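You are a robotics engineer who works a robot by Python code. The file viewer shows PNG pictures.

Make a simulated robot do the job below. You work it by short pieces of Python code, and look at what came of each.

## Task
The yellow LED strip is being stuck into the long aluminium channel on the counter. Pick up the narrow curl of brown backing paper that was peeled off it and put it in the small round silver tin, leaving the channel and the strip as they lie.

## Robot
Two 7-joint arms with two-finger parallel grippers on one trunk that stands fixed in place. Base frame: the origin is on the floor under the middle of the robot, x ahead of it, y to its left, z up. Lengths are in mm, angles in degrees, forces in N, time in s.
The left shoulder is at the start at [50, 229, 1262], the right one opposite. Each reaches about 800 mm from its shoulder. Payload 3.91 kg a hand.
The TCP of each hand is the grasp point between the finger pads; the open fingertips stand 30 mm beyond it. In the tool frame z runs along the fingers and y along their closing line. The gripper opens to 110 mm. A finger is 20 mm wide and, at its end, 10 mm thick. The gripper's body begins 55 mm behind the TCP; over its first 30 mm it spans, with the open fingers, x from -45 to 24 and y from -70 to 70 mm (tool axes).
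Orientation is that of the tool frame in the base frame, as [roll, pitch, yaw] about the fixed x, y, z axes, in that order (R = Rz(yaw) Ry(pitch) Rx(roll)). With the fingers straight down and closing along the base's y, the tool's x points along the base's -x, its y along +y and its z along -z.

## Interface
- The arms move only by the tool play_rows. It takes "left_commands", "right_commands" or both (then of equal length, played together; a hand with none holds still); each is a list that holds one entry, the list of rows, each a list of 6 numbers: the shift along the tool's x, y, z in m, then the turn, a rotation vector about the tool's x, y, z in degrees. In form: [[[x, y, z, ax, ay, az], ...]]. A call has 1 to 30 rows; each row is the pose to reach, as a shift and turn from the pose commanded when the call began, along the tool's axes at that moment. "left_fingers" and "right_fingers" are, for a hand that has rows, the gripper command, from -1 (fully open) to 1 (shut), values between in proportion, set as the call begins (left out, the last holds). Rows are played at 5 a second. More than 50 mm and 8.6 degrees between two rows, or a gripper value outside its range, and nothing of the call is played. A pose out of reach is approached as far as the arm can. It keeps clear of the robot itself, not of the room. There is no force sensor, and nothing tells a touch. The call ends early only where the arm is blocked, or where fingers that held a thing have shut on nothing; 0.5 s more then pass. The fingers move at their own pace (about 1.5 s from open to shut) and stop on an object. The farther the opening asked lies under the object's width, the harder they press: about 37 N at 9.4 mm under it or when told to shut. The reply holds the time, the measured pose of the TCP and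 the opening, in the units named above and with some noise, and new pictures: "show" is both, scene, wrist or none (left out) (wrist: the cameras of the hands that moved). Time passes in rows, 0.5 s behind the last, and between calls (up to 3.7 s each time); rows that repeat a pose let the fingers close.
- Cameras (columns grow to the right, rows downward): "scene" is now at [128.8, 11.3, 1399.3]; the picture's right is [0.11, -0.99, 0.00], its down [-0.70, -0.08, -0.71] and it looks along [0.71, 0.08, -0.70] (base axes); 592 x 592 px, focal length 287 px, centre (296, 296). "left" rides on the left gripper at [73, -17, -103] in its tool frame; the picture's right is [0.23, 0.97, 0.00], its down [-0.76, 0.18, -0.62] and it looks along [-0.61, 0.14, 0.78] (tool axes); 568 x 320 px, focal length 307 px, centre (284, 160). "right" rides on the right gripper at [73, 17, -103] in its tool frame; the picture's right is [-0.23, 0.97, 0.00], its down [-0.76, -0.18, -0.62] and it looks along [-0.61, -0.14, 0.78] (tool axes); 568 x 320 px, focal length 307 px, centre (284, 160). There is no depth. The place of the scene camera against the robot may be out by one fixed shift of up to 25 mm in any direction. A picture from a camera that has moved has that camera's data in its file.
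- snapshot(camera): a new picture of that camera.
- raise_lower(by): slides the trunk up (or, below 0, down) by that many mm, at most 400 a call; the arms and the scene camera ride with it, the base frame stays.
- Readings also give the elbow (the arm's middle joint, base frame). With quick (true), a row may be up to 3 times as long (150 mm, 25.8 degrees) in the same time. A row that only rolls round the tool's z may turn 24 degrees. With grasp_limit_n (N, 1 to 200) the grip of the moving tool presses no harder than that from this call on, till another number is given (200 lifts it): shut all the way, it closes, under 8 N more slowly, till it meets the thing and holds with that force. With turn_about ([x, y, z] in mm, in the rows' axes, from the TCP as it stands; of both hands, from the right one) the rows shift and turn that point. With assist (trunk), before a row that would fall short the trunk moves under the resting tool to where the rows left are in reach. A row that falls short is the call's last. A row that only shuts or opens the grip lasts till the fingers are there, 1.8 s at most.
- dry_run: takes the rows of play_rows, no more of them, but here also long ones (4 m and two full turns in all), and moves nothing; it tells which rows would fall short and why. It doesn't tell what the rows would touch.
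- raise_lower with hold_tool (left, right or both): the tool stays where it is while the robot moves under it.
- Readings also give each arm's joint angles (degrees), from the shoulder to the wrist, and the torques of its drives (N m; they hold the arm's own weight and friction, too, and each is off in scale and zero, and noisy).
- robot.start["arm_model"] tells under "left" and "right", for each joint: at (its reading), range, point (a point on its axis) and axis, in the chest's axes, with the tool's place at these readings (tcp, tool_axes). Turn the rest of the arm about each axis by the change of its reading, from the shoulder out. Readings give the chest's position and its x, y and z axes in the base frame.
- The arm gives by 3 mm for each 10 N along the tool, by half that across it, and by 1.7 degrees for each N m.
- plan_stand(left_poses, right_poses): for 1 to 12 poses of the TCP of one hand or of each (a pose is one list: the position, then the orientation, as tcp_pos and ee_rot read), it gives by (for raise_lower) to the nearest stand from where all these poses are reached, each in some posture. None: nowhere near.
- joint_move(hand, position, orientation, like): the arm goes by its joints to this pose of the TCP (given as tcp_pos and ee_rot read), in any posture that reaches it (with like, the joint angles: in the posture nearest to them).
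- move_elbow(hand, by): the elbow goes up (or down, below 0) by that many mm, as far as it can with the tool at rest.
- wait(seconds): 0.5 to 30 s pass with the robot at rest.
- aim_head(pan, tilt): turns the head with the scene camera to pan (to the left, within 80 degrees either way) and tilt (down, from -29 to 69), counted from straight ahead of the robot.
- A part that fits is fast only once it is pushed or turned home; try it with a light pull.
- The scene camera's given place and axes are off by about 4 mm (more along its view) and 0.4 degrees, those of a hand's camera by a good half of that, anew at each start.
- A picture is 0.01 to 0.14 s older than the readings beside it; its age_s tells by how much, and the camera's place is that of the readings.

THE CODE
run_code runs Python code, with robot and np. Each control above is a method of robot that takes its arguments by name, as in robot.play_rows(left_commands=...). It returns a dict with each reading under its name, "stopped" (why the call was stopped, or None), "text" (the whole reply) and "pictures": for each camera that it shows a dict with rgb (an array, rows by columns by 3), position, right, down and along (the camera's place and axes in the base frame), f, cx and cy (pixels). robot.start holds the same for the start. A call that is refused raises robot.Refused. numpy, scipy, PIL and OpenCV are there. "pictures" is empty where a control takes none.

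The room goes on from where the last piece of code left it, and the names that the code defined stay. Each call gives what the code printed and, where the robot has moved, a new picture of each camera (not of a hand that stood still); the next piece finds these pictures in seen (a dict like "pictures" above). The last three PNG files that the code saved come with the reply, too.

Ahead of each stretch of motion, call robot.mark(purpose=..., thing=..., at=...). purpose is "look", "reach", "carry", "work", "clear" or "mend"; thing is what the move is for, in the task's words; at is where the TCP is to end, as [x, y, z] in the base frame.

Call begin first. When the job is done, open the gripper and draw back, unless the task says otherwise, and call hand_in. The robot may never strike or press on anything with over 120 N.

Request:
begin()

```text
The code runs in /workdir/runs/start0.
time: 0.0
left_tcp_pos: [315.9, 155.1, 1224.2]
left_ee_rot: [-180.0, 0.1, -179.8]
left_gripper_width: 109.9
left_joint angles: [108.0, 46.9, -77.0, 125.5, 115.9, -103.3, 83.2]
left_joint torques: [7.92, -1.24, 4.65, -2.41, 0.0, 0.07, -0.05]
left_elbow: [264.2, 439.6, 1337.3]
right_tcp_pos: [491.8, -117.9, 1223.9]
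right_ee_rot: [179.9, 0.1, 179.9]
right_gripper_width: 109.9
right_joint angles: [110.6, 27.7, -92.5, 84.0, -72.5, 98.9, -122.8]
right_joint torques: [19.72, -1.22, 8.36, -0.69, 0.06, 0.22, 0.01]
right_elbow: [314.3, -358.8, 1361.1]
trunk travel left (down, up): [-482.0, 21.0]
chest position: [-0.9, 0.4, 1262.2]
chest axes: [[1.0, -0.0002, 0.0], [0.0002, 1.0, 0.0], [0.0, 0.0, 1.0]]
head pan, tilt: [6.5, 44.8]
at 0 s; pictures: scene, right, left
```

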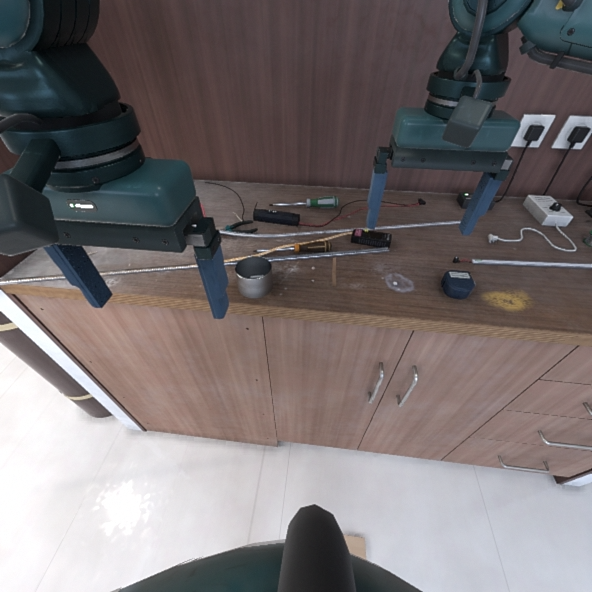

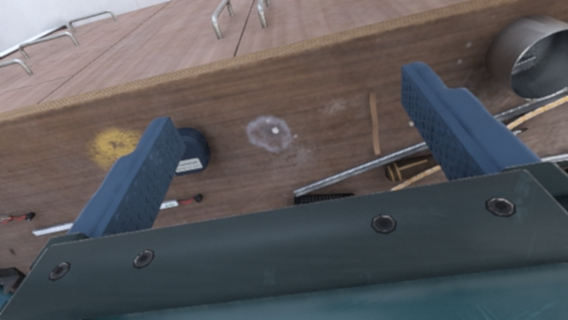

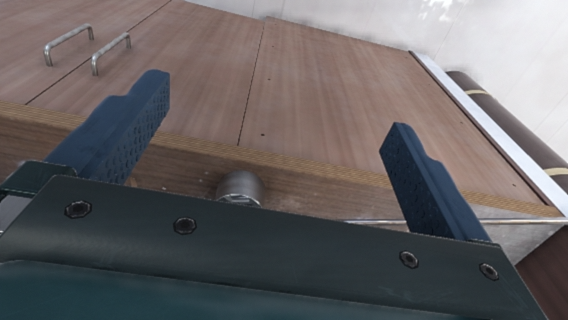

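```python
from PIL import Image
import cv2
P=robot.start['pictures']
for k,p in P.items():
    print(k,{a:(b if a!='rgb' else b.shape) for a,b in p.items()})
def crop(p,box,s,name):
    im=Image.fromarray(p['rgb']).crop(box)
    im=im.resize((im.width*s,im.height*s),Image.BICUBIC); im.save(name)
crop(P['scene'],(200,180,440,320),5,'a.png')
crop(P['right'],(280,0,568,220),4,'b.png')
print(robot.start['arm_model'])
```

```text
scene {'position': array([ 128.8,   11.3, 1399.3]), 'right': array([ 0.1125, -0.9937,  0.    ]), 'down': array([-0.6998, -0.0792, -0.7099]), 'along': array([ 0.7054,  0.0799, -0.7043]), 'f': 286.9, 'cx': 296.0, 'cy': 296.0, 'age_s': 0.03, 'rgb': (592, 592, 3)}
right {'position': array([ 418.5,  -99.9, 1326.2]), 'right': array([ 2.256e-01,  9.742e-01, -5.000e-04]), 'down': array([ 0.7627, -0.1763,  0.6223]), 'along': array([ 0.6061, -0.1408, -0.7828]), 'f': 307.1, 'cx': 284.0, 'cy': 160.0, 'age_s': 0.049, 'rgb': (320, 568, 3)}
left {'position': array([ 243.4,  138.6, 1326. ]), 'right': array([-0.2284,  0.9736, -0.0015]), 'down': array([0.7622, 0.1798, 0.6219]), 'along': array([ 0.6058,  0.1408, -0.7831]), 'f': 307.1, 'cx': 284.0, 'cy': 160.0, 'age_s': 0.05, 'rgb': (320, 568, 3)}
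{'left': {'at': [108.01, 46.94, -76.96, 125.5, 115.85, -103.28, 83.18], 'range': [[-66.0, 170.0], [-23.0, 147.0], [-147.0, 147.0], [2.0, 144.0], [-164.0, 164.0], [-115.0, 115.0], [-172.0, 172.0]], 'point': [[50.0, 164.6, 0.0], [50.0, 229.0, 0.0], [110.4, 296.9, 19.6], [263.4, 442.2, 74.2], [292.3, 353.6, 104.8], [316.2, 156.6, 152.0], [316.2, 156.5, 97.0]], 'axis': [[0.0, -1.0, 0.0], [-0.3092, 0.0, 0.951], [-0.6493, -0.7306, -0.2112], [0.4581, -0.1541, -0.8754], [-0.1171, 0.9658, -0.2313], [-0.9927, -0.1204, -0.0002], [-0.0004, 0.0016, 1.0]], 'slides': [False, False, False, False, False, False, False], 'tcp': [316.3, 156.3, -38.0], 'tool_axes': [[-1.0, -0.0017, -0.0003], [-0.0017, 1.0, -0.0016], [0.0004, -0.0016, -1.0]]}, 'right': {'at': [110.62, 27.75, -92.47, 83.98, -72.5, 98.94, -122.77], 'range': [[-66.0, 170.0], [-23.0, 147.0], [-147.0, 147.0], [2.0, 144.0], [-164.0, 164.0], [-115.0, 115.0], [-172.0, 172.0]], 'point': [[50.0, -164.6, 0.0], [50.0, -229.0, 0.0], [127.0, -272.3, 29.0], [315.8, -355.6, 99.1], [382.7, -287.0, 119.9], [491.8, -117.6, 151.7], [491.8, -117.6, 96.7]], 'axis': [[0.0, -1.0, 0.0], [0.3521, 0.0, -0.9359], [0.8283, -0.4655, 0.3116], [-0.333, 0.0381, 0.9421], [0.5349, 0.8305, 0.1555], [-0.8407, 0.5415, 0.0], [0.0, 0.0001, -1.0]], 'slides': [False, False, False, False, False, False, False], 'tcp': [491.8, -117.6, -38.3], 'tool_axes': [[-1.0, 0.0002, 0.0], [0.0002, 1.0, 0.0001], [0.0, 0.0001, -1.0]]}}
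at 0 s; pictures: a.png, b.png
```

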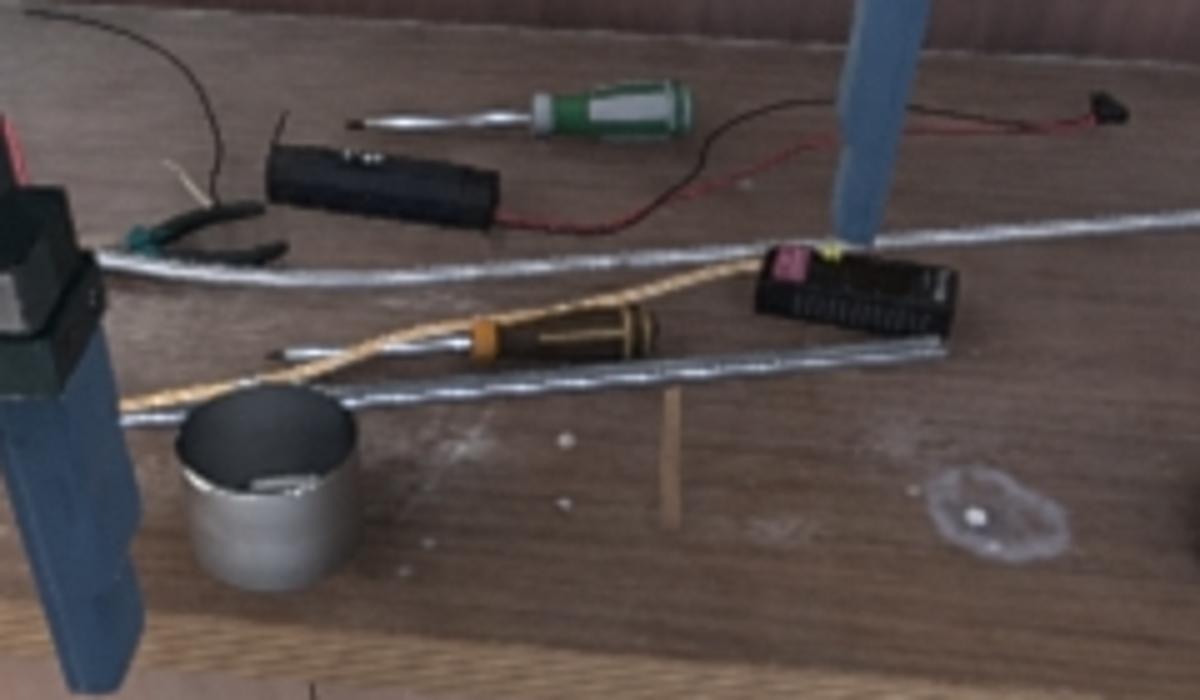

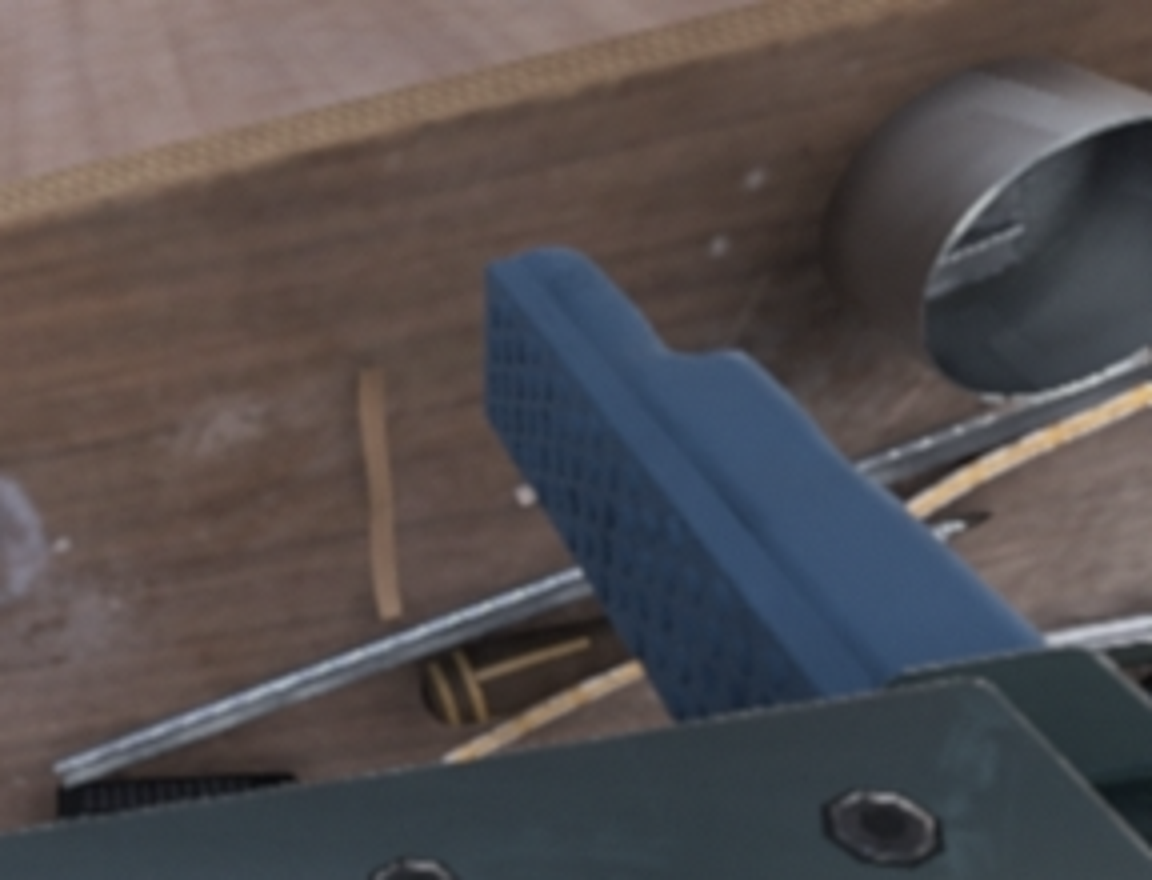

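```python
def ray(p,u,v):
    d=p['along']+p['right']*(u-p['cx'])/p['f']+p['down']*(v-p['cy'])/p['f']
    return np.array(p['position'],float),d/np.linalg.norm(d)
def tri(obs):
    A=np.zeros((3,3));b=np.zeros(3);R=[]
    for p,u,v in obs:
        o,d=ray(p,u,v);M=np.eye(3)-np.outer(d,d);A+=M;b+=M@o;R.append((o,M))
    x=np.linalg.solve(A,b)
    return x.round(1),[round(float(np.linalg.norm(M@(x-o))),1) for o,M in R]
def onz(p,u,v,z):
    o,d=ray(p,u,v);return (o+d*(z-o[2])/d[2]).round(1)
def proj(p,x):
    d=np.array(x,float)-p['position'];z=d@p['along']
    return np.array([p['cx']+p['f']*(d@p['right'])/z,p['cy']+p['f']*(d@p['down'])/z])
S,Rr,L=P['scene'],P['right'],P['left']
for n,s,r in [('near',(334,285.6),(372.75,92.5)),('far',(334.6,257.6),(377.5,154.3)),('speck',(395,283.2),(275,130.5)),('chan end',(388.4,249.2),(294.5,193.5)),('sp2',(313.2,268),(411.3,123.7)),('sp3',(285.8,288.6),(459.5,61)),('sp4',(281,294.2),(468.7,44.7))]:
    print(n,tri([(S,*s),(Rr,*r)]))
crop(L,(160,120,400,240),5,'a.png')
crop(Rr,(0,0,300,240),4,'b.png')
crop(S,(0,150,592,500),2,'c.png')
```

```text
near (array([630.3, -23.1, 941.6]), [1.9, 1.9])
far (array([739.1, -22. , 941.7]), [1.1, 1.1])
speck (array([ 663.5, -169.2,  934.9]), [1.6, 1.6])
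chan end (array([ 796.1, -167.2,  939.8]), [1.4, 1.4])
sp2 (array([697.6,  30.8, 935.3]), [1.3, 1.3])
sp3 (array([613.8,  89.4, 935.4]), [1.5, 1.5])
sp4 (array([594.5,  98.1, 935.1]), [1.3, 1.3])
at 0 s; pictures: a.png, b.png, c.png
```

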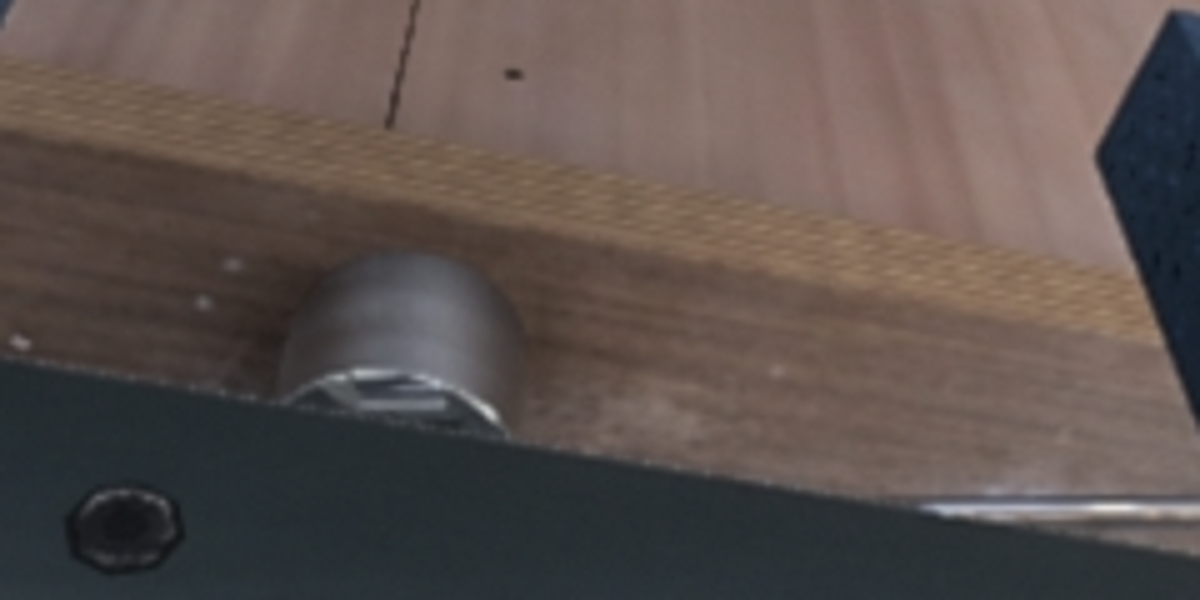

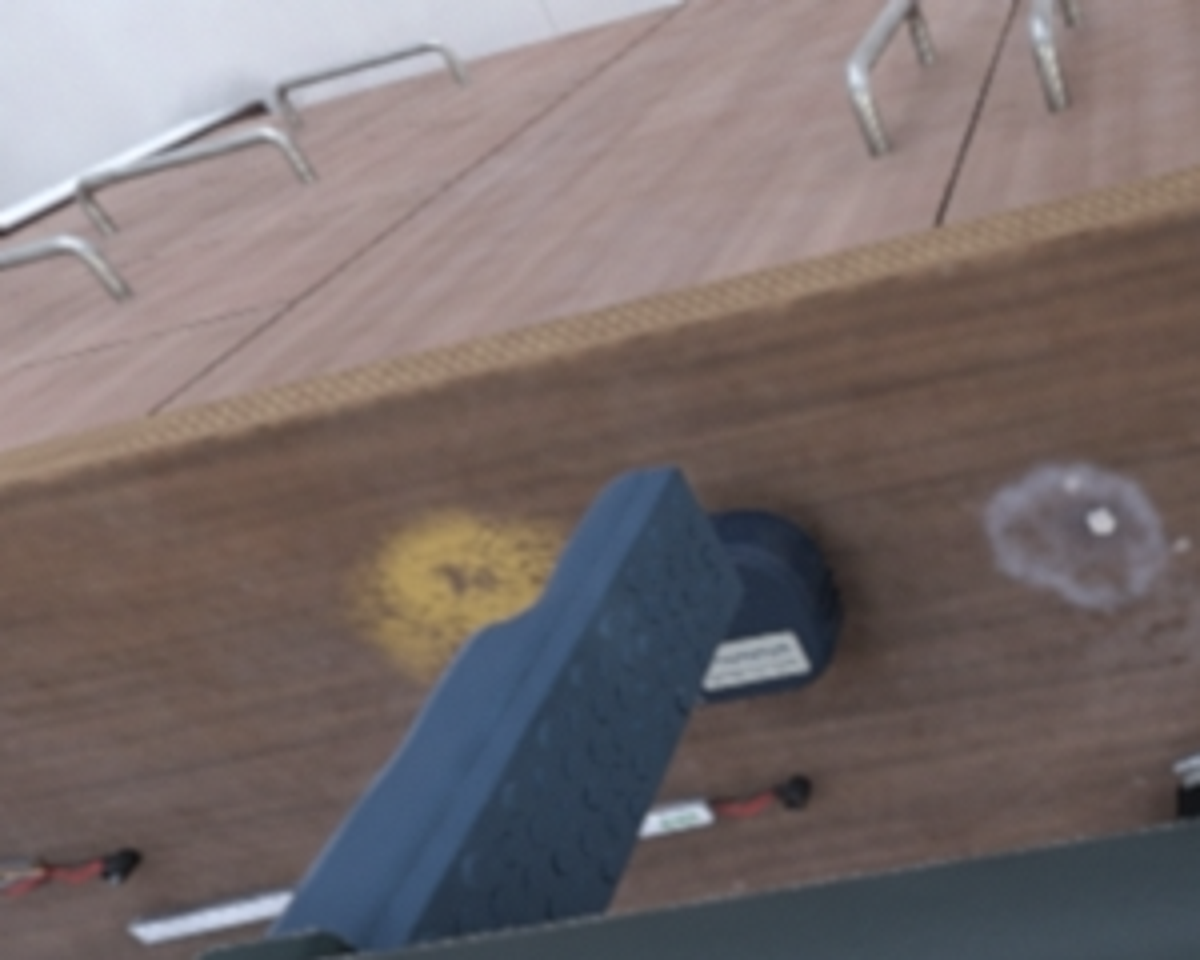

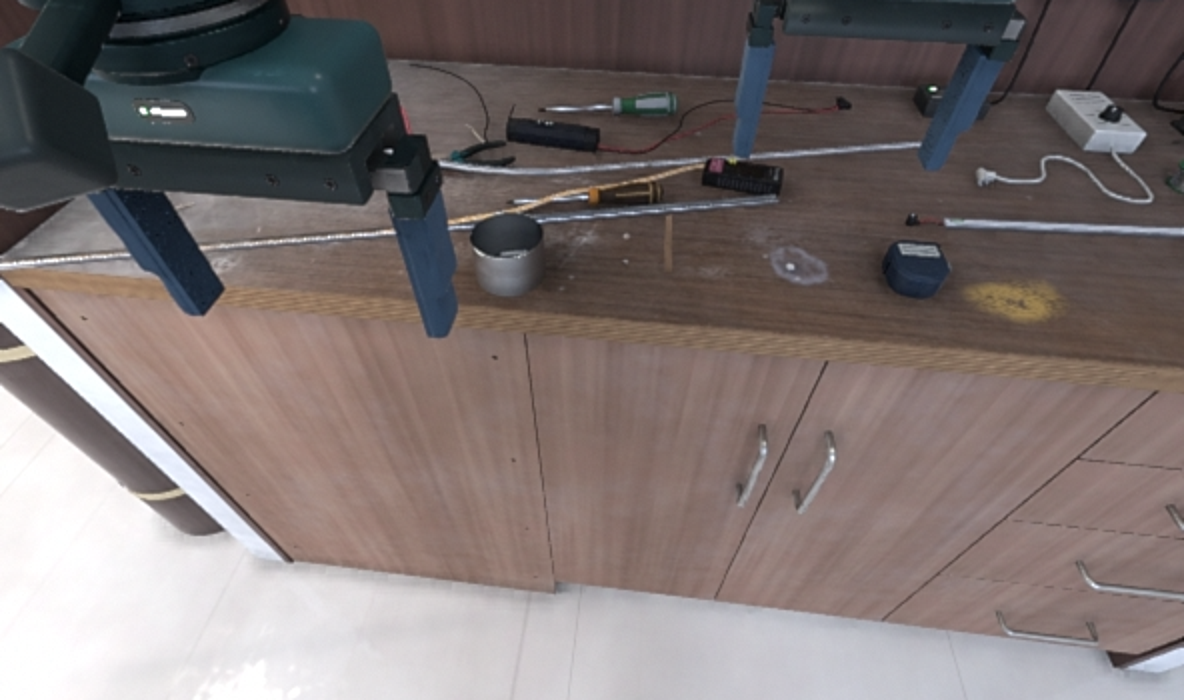

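```python
for n,s,r,l in [('sp3',(285.8,288.6),(459.5,61),(200.6,180.4)),('sp4',(281,294.2),(468.7,44.7),(206.6,172.8))]:
    x=tri([(L,*l),(Rr,*r)]);print(n,x,proj(S,x[0]),s, tri([(L,*l),(S,*s)]))
# fingertips in scene
for h in ('left','right'):
    t=np.array(robot.start[h+'_tcp_pos'])
    for sy in(-1,1):
        print(h,sy,[proj(S,t+[dx,sy*dy,-30]).round(1) for dx in(-10,10) for dy in (55,65)])
# averaged snapshots
def avg(cam,n=6):
    ps=[robot.snapshot(camera=cam)['pictures'][cam] for i in range(n)]
    p=dict(ps[-1]);p['rgb']=np.mean([q['rgb'].astype(float) for q in ps],0).round().astype(np.uint8)
    for k in('position','right','down','along'):p[k]=np.mean([q[k] for q in ps],0)
    return p
S0=avg('scene');R0=avg('right');L0=avg('left')
crop(S0,(190,230,350,330),8,'a.png')
crop(R0,(340,70,420,170),10,'b.png')
crop(S0,(350,180,510,260),8,'c.png')
```

```text
sp3 (array([606.4,  81.6, 950.2]), [1.0, 1.0]) [288.97700746 286.86535995] (285.8, 288.6) (array([588.1,  85.2, 965.8]), [3.2, 3.2])
sp4 (array([587.8,  90. , 949.9]), [0.9, 0.9]) [284.21183244 292.2673488 ] (281, 294.2) (array([570.6,  93.2, 964.8]), [3.4, 3.4])
left -1 [array([225.1, 311.2]), array([235.2, 312.1]), array([230.8, 296.6]), array([240.4, 297.4])]
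left 1 [array([117.4, 302. ]), array([107.9, 301.1]), array([127.9, 288.3]), array([118.9, 287.5])]
right -1 [array([464.6, 230.4]), array([472.5, 230.9]), array([460.2, 222.6]), array([467.8, 223. ])]
right 1 [array([379.9, 225.5]), array([372.4, 225. ]), array([378.6, 217.9]), array([371.4, 217.5])]
at 0 s; pictures: a.png, b.png, c.png
```

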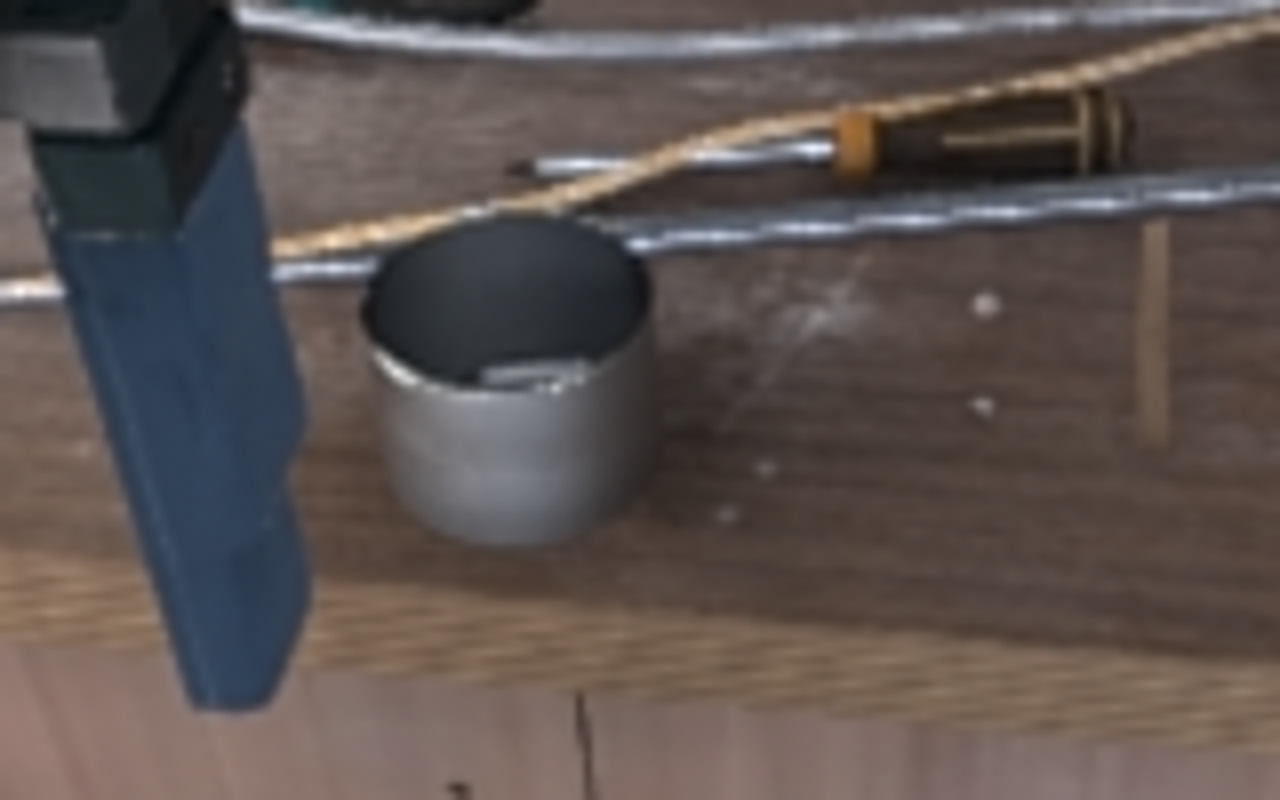

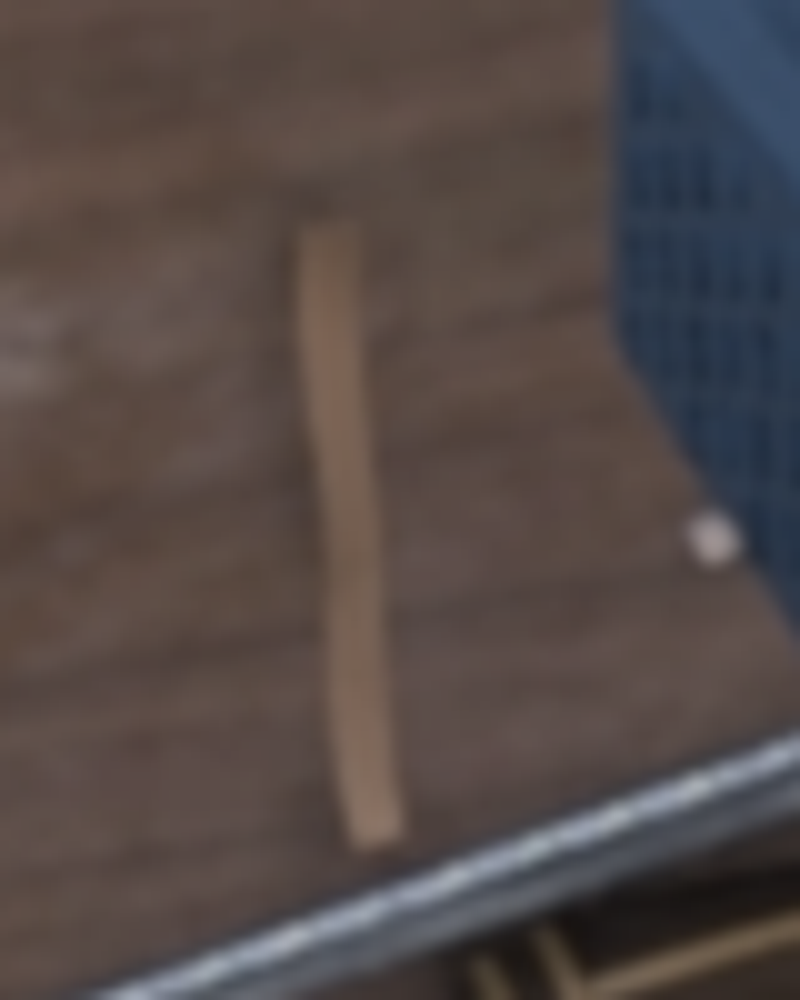

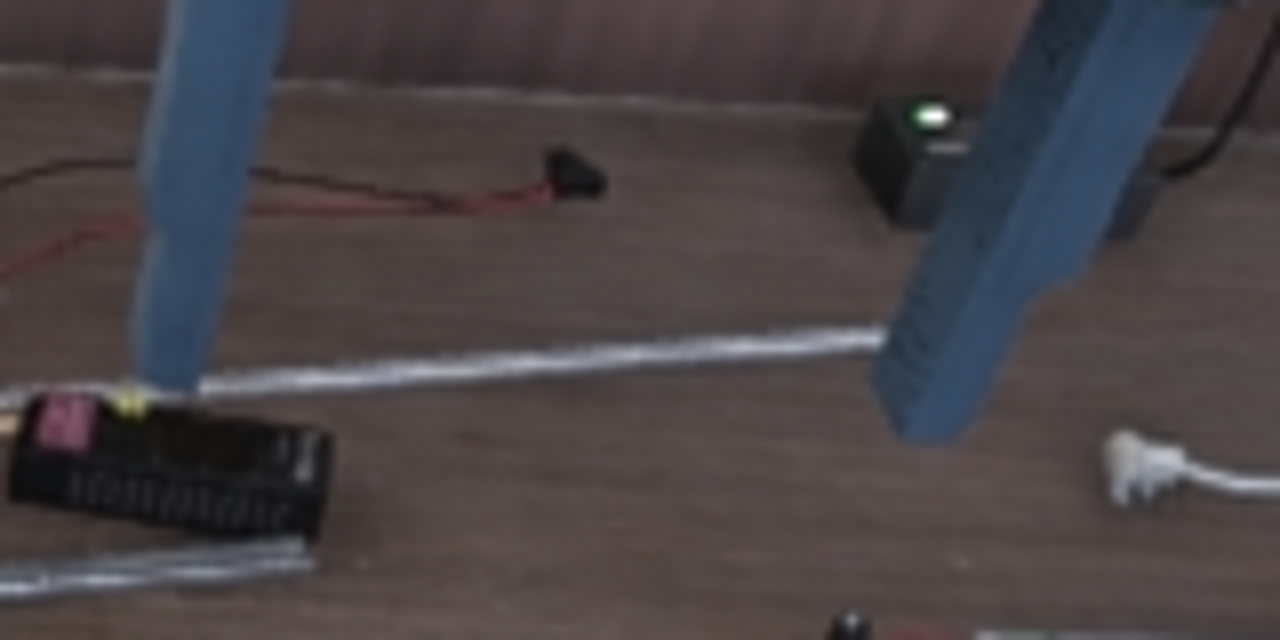

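```python
from scipy.optimize import least_squares
tl=np.array(robot.start['left_tcp_pos']);tr=np.array(robot.start['right_tcp_pos'])
cor=[(tl+[-10,-60,-30],(218.8,318.8)),(tl+[-10,60,-30],(98,307.5)),(tr+[-10,-60,-30],(466.3,235.2)),(tr+[-10,60,-30],(371.5,229.5)),([606.4,81.6,950.2],(285.8,288.6)),([587.8,90,949.9],(281,294.2))]
def sh(p,d):
    q=dict(p);q['position']=np.array(p['position'])+d;return q
r=least_squares(lambda d:np.concatenate([proj(sh(S,d),x)-u for x,u in cor]),[0,0,0]);print(r.x,r.fun.round(1))
dS=r.x;Sc=sh(S,dS)
for n,s,r in [('near',(334.3,285.6),(372.9,92.3)),('far',(334.6,257.3),(377.7,154.7)),('speck',(395,283.2),(275,130.5)),('chan end',(388.4,249.2),(294.5,193.5)),('sp2',(313.2,268),(411.3,123.7)),('sp3',(285.8,288.6),(459.5,61)),('sp4',(281,294.2),(468.7,44.7))]:
    print(n,tri([(Sc,*s),(Rr,*r)]))
# tin rim
srim=[(190+x/8,230+y/8) for x,y in[(362,310),(400,378),(450,392),(500,394),(560,386),(620,350),(653,288),(620,238),(520,213),(420,240)]]
rrim=[(280+x/4,y/4) for x,y in[(1150,115),(1080,135),(1000,185),(950,240),(924,310),(945,372),(1010,397)]]
lrim=[(160+x/5,120+y/5) for x,y in[(290,400),(330,378),(380,371),(440,384),(490,412)]]
def res(c):
    o=[]
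    for p,pts in((Sc,srim),(Rr,rrim),(L,lrim)):
        for u,v in pts:
            oo,d=ray(p,u,v);x=oo+d*(c[2]-oo[2])/d[2];o.append(np.linalg.norm(x[:2]-c[:2])-c[3])
    return o
r=least_squares(res,[610,150,1020,40]);print(r.x,np.round(r.fun,1))
print(onz(Sc,190+510/8,230+546/8,950),onz(L,160+405/5,120+252/5,950))
print('chan',onz(Sc,334,255,955),onz(Sc,275,260,955))
print('edge',onz(Sc,334,310.5,950),'wall',onz(Sc,400,191.5,950))
print('width',onz(Rr,370.3,100,955),onz(Rr,376.2,100,955))
```

```text
[11.32782422 -7.1500452  -1.46065051] [ 0.3  0.1  0.4  0.8 -0.3 -1.1  0.1 -1.1 -0.6  0.9 -0.7  0.9]
near (array([617.5, -28.3, 963.1]), [0.6, 0.6])
far (array([720.8, -26.8, 964. ]), [0.3, 0.3])
speck (array([ 650.3, -166.8,  955.2]), [0.2, 0.2])
chan end (array([ 773.6, -164.2,  962.1]), [0.2, 0.2])
sp2 (array([682.1,  23.2, 956.3]), [0.6, 0.6])
sp3 (array([603.5,  79.2, 955.3]), [0.8, 0.8])
sp4 (array([585.3,  87.5, 954.7]), [0.6, 0.6])
[ 605.12303675  148.76211746 1008.54997862   38.71036895] [-0.5  0.6 -0.7 -1.4 -0.4 -1.2  0.6  1.   0.4 -0.9  0.2  0.5  1.2  1.5
  0.6 -0.6 -0.6 -1.9 -0.6  0.4  0.3  1.5]
[571.2 146.5 950. ] [570.9 143.8 950. ]
chan [742.7 -25.5 955. ] [705.2 121.2 955. ]
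edge [554.5 -29.6 950. ] wall [1145.9 -248.5  950. ]
width [632.1 -31.2 955. ] [633.9 -23.5 955. ]
at 0 s; pictures: none, as the robot has not moved
```

```python
from scipy.spatial.transform import Rotation as Rot, Slerp
def center(p,v,u0,u1):
    row=p['rgb'][v,u0:u1].astype(float);s=row[:,0]
    bg=np.linspace(s[:2].mean(),s[-2:].mean(),len(s));w=np.clip(s-bg,0,None);w=np.clip(w-0.3*w.max(),0,None)
    return (w*(np.arange(u0,u1)+.5)).sum()/w.sum()
S0c=sh(S0,dS)
for v in range(94,155,4):
    u=center(R0,v,365,385);o,d=ray(R0,u,v+.5);print(v,round(u,2),onz(R0,u,v+.5,958),(o+d*(-27.5-o[1])/d[1]).round(1))
for v in range(258,286,2):
    u=center(S0,v,328,341);print(v,round(u,2),onz(S0c,u,v+.5,958))
def Rtool(a,yaw=0):
    a=np.radians(a);z=np.array([np.sin(a),0,-np.cos(a)]);y=np.array([0,1.,0])
    return Rot.from_euler('z',yaw,degrees=True)*Rot.from_matrix(np.c_[np.cross(y,z),y,z])
cmd={'p':np.array(robot.start['left_tcp_pos'],float),'R':Rot.from_euler('xyz',robot.start['left_ee_rot'],degrees=True)}
def torows(poses):
    return [[*(cmd['R'].inv().apply(np.array(p)-cmd['p'])/1000).tolist(),*(cmd['R'].inv()*R).as_rotvec(degrees=True).tolist()] for p,R in poses]
for a in (45,):
    way=[([480,110,1090],Rtool(25)),([570,-28,1015],Rtool(a)),([615,-28,982],Rtool(a)),([600,30,1030],Rtool(a)),([575,148,1130],Rtool(-5)),([580,148,1060],Rtool(-5))]
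    print(robot.dry_run(left_commands=[torows(way)])['text'])
```

```text
94 372.62 [623.  -28.4 958. ] [625.4 -27.5 953.6]
98 372.5 [628.8 -28.8 958. ] [632.7 -27.5 951.2]
102 372.79 [634.9 -28.7 958. ] [638.6 -27.5 951.7]
106 373.11 [641.  -28.6 958. ] [644.5 -27.5 952.3]
110 373.6 [647.4 -28.3 958. ] [649.8 -27.5 954.1]
114 374.3 [653.9 -27.6 958. ] [654.3 -27.5 957.3]
118 374.75 [660.4 -27.3 958. ] [659.8 -27.5 958.9]
122 375.48 [667.2 -26.6 958. ] [664.2 -27.5 962.4]
126 375.73 [673.9 -26.6 958. ] [670.7 -27.5 962.6]
130 375.64 [680.7 -27.  958. ] [678.9 -27.5 960.5]
134 375.47 [687.6 -27.5 958. ] [687.7 -27.5 957.8]
138 375.72 [694.7 -27.5 958. ] [694.8 -27.5 957.9]
142 376.02 [702.  -27.4 958. ] [701.6 -27.5 958.6]
146 376.51 [709.6 -27.  958. ] [707.6 -27.5 960.5]
150 377.26 [717.3 -26.2 958. ] [712.1 -27.5 964.4]
154 377.1 [724.9 -26.8 958. ] [721.9 -27.5 961.6]
258 334.52 [724.2 -26.9 958. ]
260 334.5 [716. -27. 958.]
262 334.54 [707.9 -27.2 958. ]
264 334.52 [700.  -27.3 958. ]
266 334.37 [692.2 -27.1 958. ]
268 334.15 [684.5 -26.7 958. ]
270 333.96 [676.9 -26.4 958. ]
272 333.89 [669.4 -26.4 958. ]
274 333.85 [662.1 -26.4 958. ]
276 334.06 [654.9 -27.1 958. ]
278 334.05 [647.8 -27.2 958. ]
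280 334.34 [640.9 -28.  958. ]
282 334.32 [634. -28. 958.]
284 334.46 [627.3 -28.5 958. ]
every row is in reach
at 0 s; pictures: scene
```

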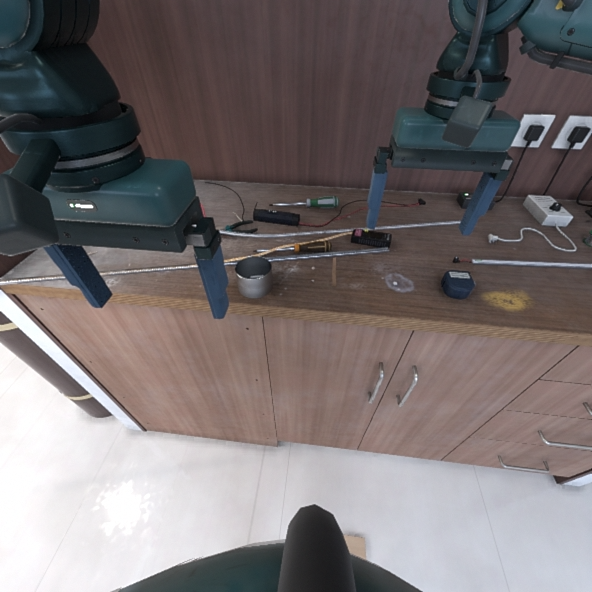

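```python
def ease(n):
    t=np.arange(1,n+1)/n;return t*t*(3-2*t)
def line(p1,R1,n):
    sl=Slerp([0,1],Rot.concatenate([cmd['R'],R1]))
    return [(cmd['p']+(np.array(p1,float)-cmd['p'])*s,sl(min(s,1))) for s in ease(n)]
def g(w): return float(1-2*w/110)
def play(poses,**kw):
    r=robot.play_rows(left_commands=[torows(poses)],**kw)
    cmd['p'],cmd['R']=np.array(poses[-1][0],float),poses[-1][1]
    print(r['text']);return r
W1=[520,40,1065]
robot.mark(purpose='reach',thing='curl of brown backing paper',at=W1)
r=play(line(W1,Rtool(40),12),left_fingers=g(36),right_commands=[[[0,-0.14*float(s),0,0,0,0] for s in ease(12)]])
L1=avg('left');R1=avg('right');S1=sh(avg('scene'),dS)
crop(L1,(0,0,568,320),2,'a.png')
```

```text
time: 2.9
left_tcp_pos: [518.7, 40.7, 1064.2]
left_ee_rot: [-180.0, 40.0, 180.0]
left_gripper_width: 36.4
left_joint angles: [90.3, 23.1, -100.0, 106.3, 46.8, -78.4, 91.1]
left_joint torques: [10.66, -0.22, 5.96, -0.54, -0.77, 0.15, -0.09]
left_elbow: [344.7, 334.6, 1259.0]
right_tcp_pos: [493.0, -258.3, 1224.0]
right_ee_rot: [179.9, 0.1, 179.9]
right_gripper_width: 109.9
right_joint angles: [110.3, 46.4, -91.9, 87.5, -76.3, 103.3, -137.5]
right_joint torques: [17.98, -2.57, 8.08, -0.38, -0.01, 0.19, 0.09]
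right_elbow: [264.7, -440.8, 1339.0]
left joints allow a turn about the tool's z of: [290.0, -150.0]
right joints allow a turn about the tool's z of: [320.0, -30.0]
trunk travel left (down, up): [-482.0, 21.0]
chest position: [-0.9, 0.4, 1262.7]
chest axes: [[1.0, 0.0, 0.0], [0.0, 1.0, 0.0], [0.0, 0.0, 1.0]]
head pan, tilt: [6.5, 44.8]
at 3 s; pictures: scene, right, left, a.png
```

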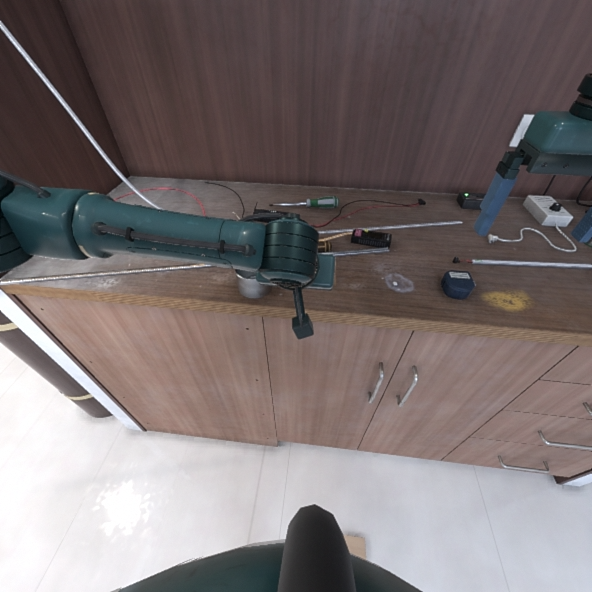

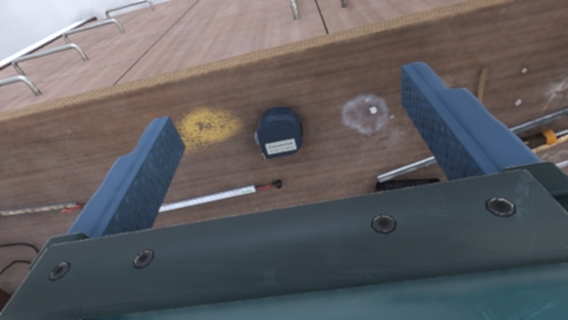

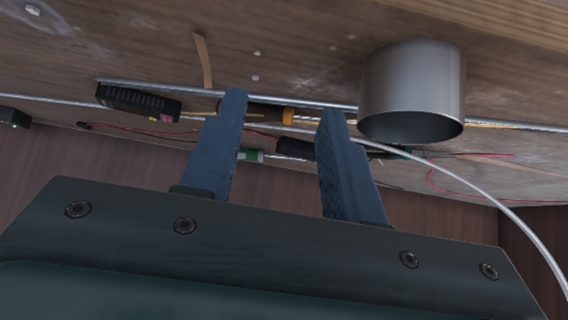

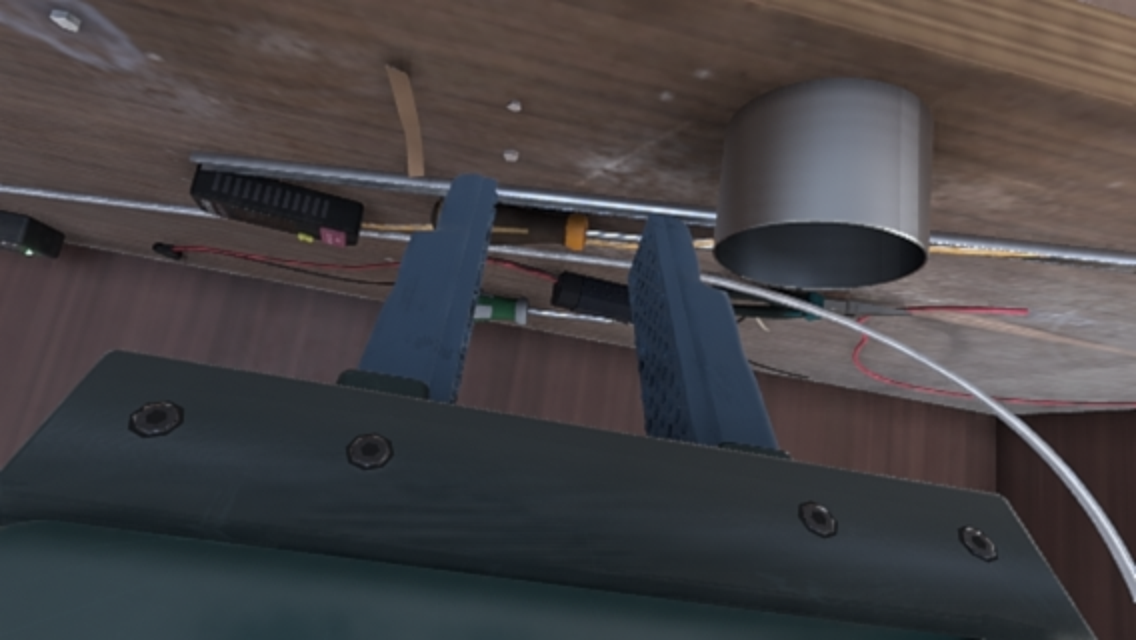

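```python
crop(L1,(170,20,290,100),10,'a.png')
crop(R1,(455,50,565,130),10,'b.png')
crop(L1,(320,20,480,160),7,'c.png')
for p in(L1,R1):print({a:b for a,b in p.items() if a!='rgb'})
```

```text
{'position': array([ 397.5,   24.7, 1096.8]), 'right': array([-0.1728,  0.9742, -0.1452]), 'down': array([0.1851, 0.1769, 0.9667]), 'along': array([ 0.9674,  0.14  , -0.2109]), 'f': 307.1, 'cx': 284.0, 'cy': 160.0, 'age_s': 0.048}
{'position': array([ 418.4, -241.6, 1329.2]), 'right': array([ 2.281e-01,  9.736e-01, -4.000e-04]), 'down': array([ 0.7618, -0.1782,  0.6229]), 'along': array([ 0.6065, -0.1423, -0.7823]), 'f': 307.1, 'cx': 284.0, 'cy': 160.0, 'age_s': 0.047}
at 3 s; pictures: a.png, b.png, c.png
```

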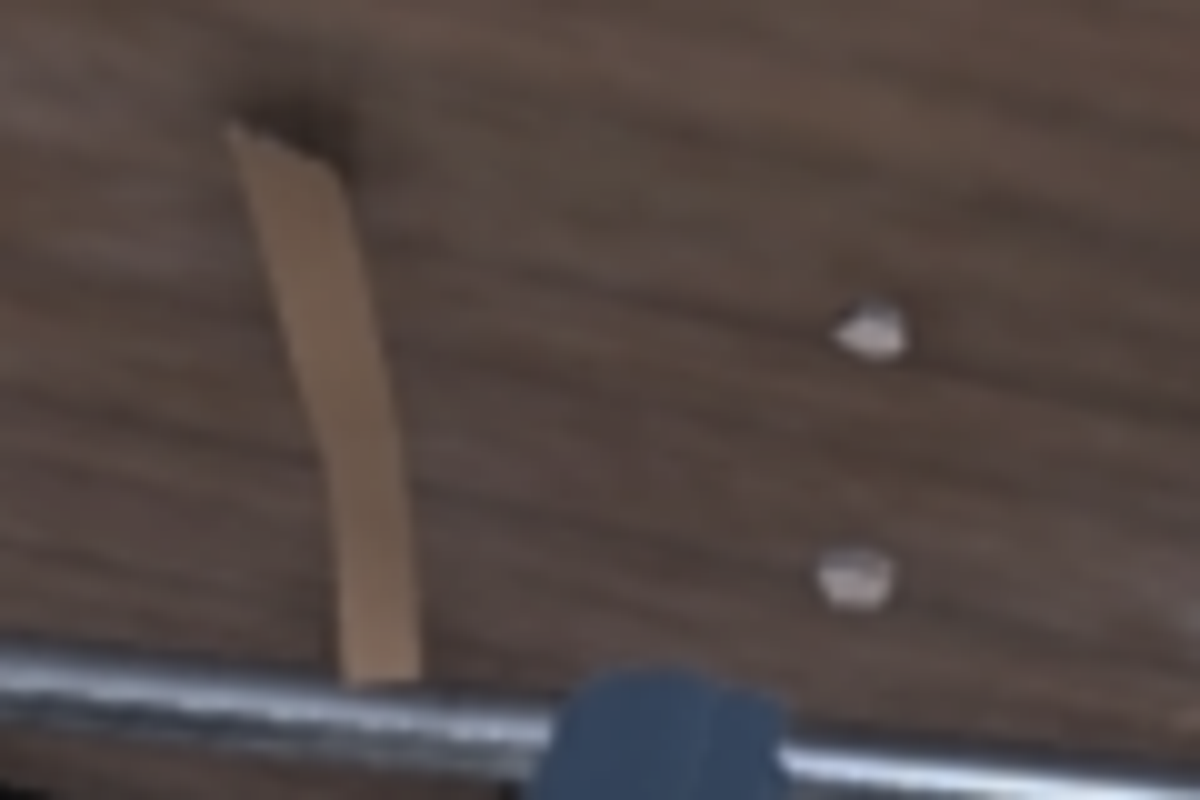

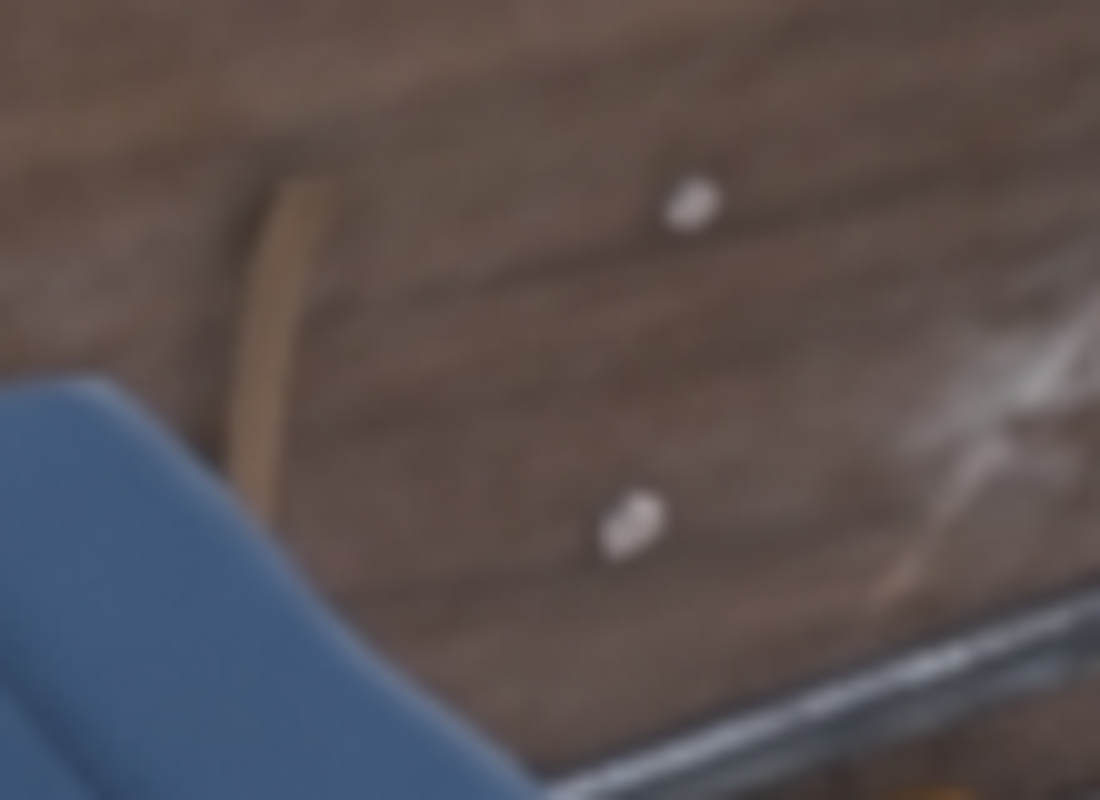

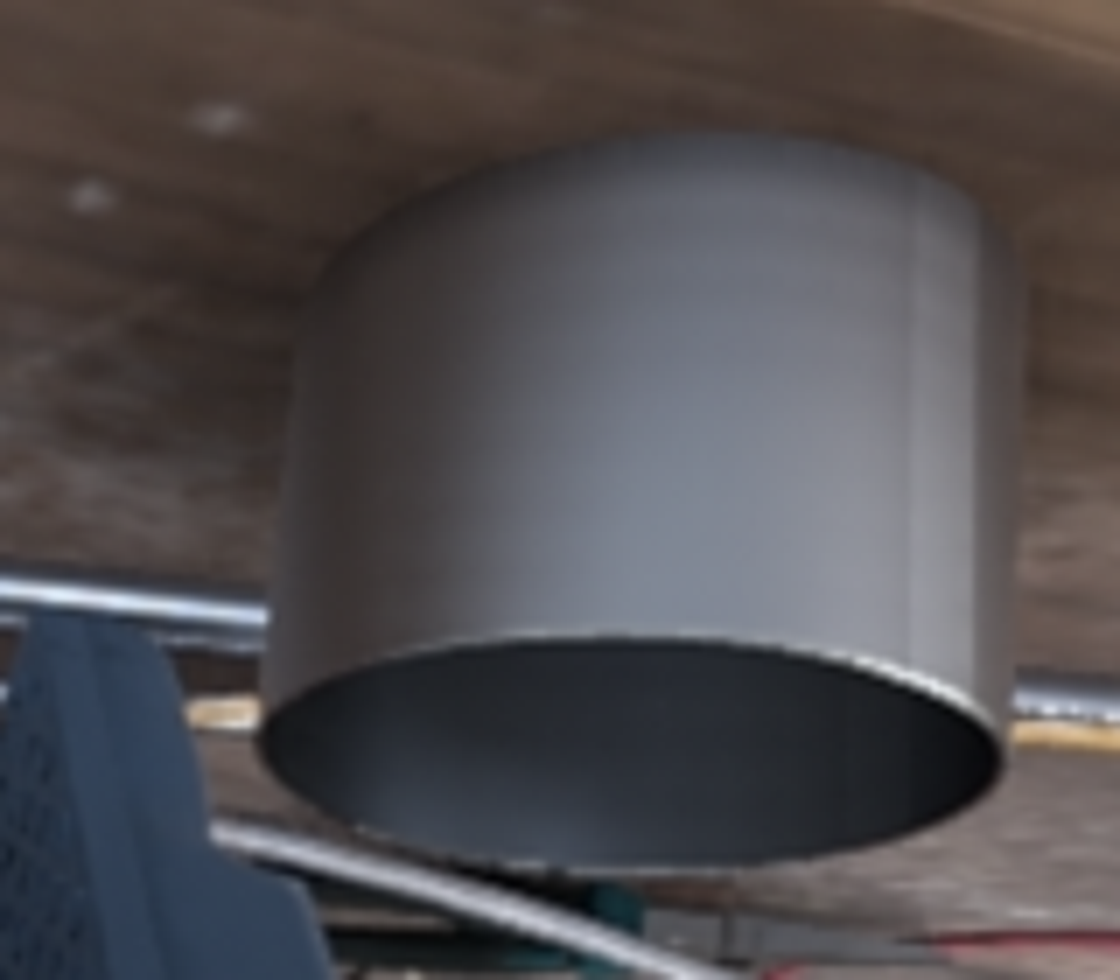

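```python
for p in(L0,R0,S0):print({a:b for a,b in p.items() if a!='rgb'})
pts={'sp3':[(L1,333,48.1),(R0,459.5,61),(L0,200.6,180.4)],
'sp4':[(L1,351.4,36.9),(R0,468.7,44.7),(L0,206.6,172.8)],
'sp5':[(L1,257.3,53.2),(R1,524.3,70.4),(L0,164,188.4)],
'sp2':[(L1,255.6,77.8),(R1,518.3,102.4),(R0,411.3,123.7)],
'speck':[(L1,33,10),(R1,373,110),(R0,275,130.5)],
'nearR':[(L1,192.8,32),(R1,483,68),(R0,370,92.7)],
'nearL':[(L1,203.5,37),(R1,488.5,68),(R0,375.8,92)],
'farR':[(L1,204.3,88.7),(R0,375,155)],
'farL':[(L1,212,88),(R0,380.5,154.2)]}
for k,o in pts.items(): print(k,tri(o),tri([o[0],o[-1]]))
l1rim=[(320+x/7,20+y/7) for x,y in[(256,738),(300,685),(400,653),(600,634),(800,650),(930,690),(1003,758),(950,815),(800,858),(600,870),(400,840),(300,795)]]
def res(c):
    o=[]
    for p,pp in((L1,l1rim),(R0,rrim),(L0,lrim)):
        th=np.linspace(0,2*np.pi,1500);X=np.c_[c[0]+c[3]*np.cos(th),c[1]+c[3]*np.sin(th),np.full_like(th,c[2])]
        d=X-p['position'];z=d@p['along'];U=np.c_[p['cx']+p['f']*(d@p['right'])/z,p['cy']+p['f']*(d@p['down'])/z].astype(np.float32)
        for u in pp:o.append(cv2.pointPolygonTest(U,(float(u[0]),float(u[1])),True))
    return o
r=least_squares(res,[605,148,1008,39],diff_step=1e-4);print(r.x,np.round(r.fun,1))
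# finger tips in left cam
t=np.array([518.7,40.7,1064.2]);Rm=Rtool(40)
for sy in(-1,1):print([proj(L1,t+Rm.apply([dx,sy*dy,30])).round(1) for dx in(10,-10) for dy in(18.2,28.2)])
crop(L1,(190,70,390,190),6,'a.png')
```

```text
{'position': array([ 243.4,  138.6, 1326. ]), 'right': array([-0.2284,  0.9736, -0.0015]), 'down': array([0.7622, 0.1798, 0.6219]), 'along': array([ 0.6058,  0.1408, -0.7831]), 'f': 307.1, 'cx': 284.0, 'cy': 160.0, 'age_s': 0.05}
{'position': array([ 418.5,  -99.9, 1326.2]), 'right': array([ 2.256e-01,  9.742e-01, -5.000e-04]), 'down': array([ 0.7627, -0.1763,  0.6223]), 'along': array([ 0.6061, -0.1408, -0.7828]), 'f': 307.1, 'cx': 284.0, 'cy': 160.0, 'age_s': 0.049}
{'position': array([ 128.8,   11.3, 1399.3]), 'right': array([ 0.1125, -0.9937,  0.    ]), 'down': array([-0.6998, -0.0792, -0.7099]), 'along': array([ 0.7054,  0.0799, -0.7043]), 'f': 286.9, 'cx': 296.0, 'cy': 296.0, 'age_s': 0.03}
sp3 (array([604.7,  80.6, 954.6]), [2.5, 2.0, 2.2]) (array([605.8,  81.3, 954.7]), [2.1, 2.1])
sp4 (array([586.5,  88.7, 954.2]), [2.8, 1.8, 2.4]) (array([588.4,  89.5, 953.5]), [2.4, 2.4])
sp5 (array([639.3,  22.6, 952.9]), [2.7, 1.9, 1.6]) (array([632.6,  24.2, 958.7]), [1.5, 1.5])
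sp2 (array([684.1,  23.9, 954.9]), [2.3, 1.4, 1.3]) (array([682.1,  24.1, 956.9]), [1.6, 1.6])
speck (array([ 655.1, -167.4,  950.6]), [4.0, 2.3, 1.9]) (array([ 654.1, -165.7,  952.8]), [2.8, 2.8])
nearR (array([621.4, -31.1, 957.8]), [3.7, 2.5, 1.5]) (array([619.6, -30. , 960.7]), [2.3, 2.3])
nearL (array([622.9, -23.6, 958. ]), [4.9, 3.3, 2.3]) (array([619.9, -22.2, 962.2]), [3.1, 3.1])
farR (array([723. , -28.8, 962.1]), [2.0, 2.0]) (array([723. , -28.8, 962.1]), [2.0, 2.0])
farL (array([725.7, -20.7, 958.8]), [1.3, 1.3]) (array([725.7, -20.7, 958.8]), [1.3, 1.3])
[ 602.81368116  144.66725542 1011.51582929   37.3974393 ] [-0.5 -0.7 -0.   0.6  0.9  1.5  1.1  0.4  0.1 -0.3 -0.   0.5 -0.8 -0.3
 -0.3 -0.5  0.2  0.6 -0.4  2.   0.3 -1.  -1.9 -3.5]
[array([249. ,  82.3]), array([227.3,  77.6]), array([242.7, 119. ]), array([222.7, 115. ])]
[array([324.6,  98.5]), array([344.5, 102.8]), array([312.8, 132.8]), array([331.3, 136.4])]
at 3 s; pictures: a.png
```

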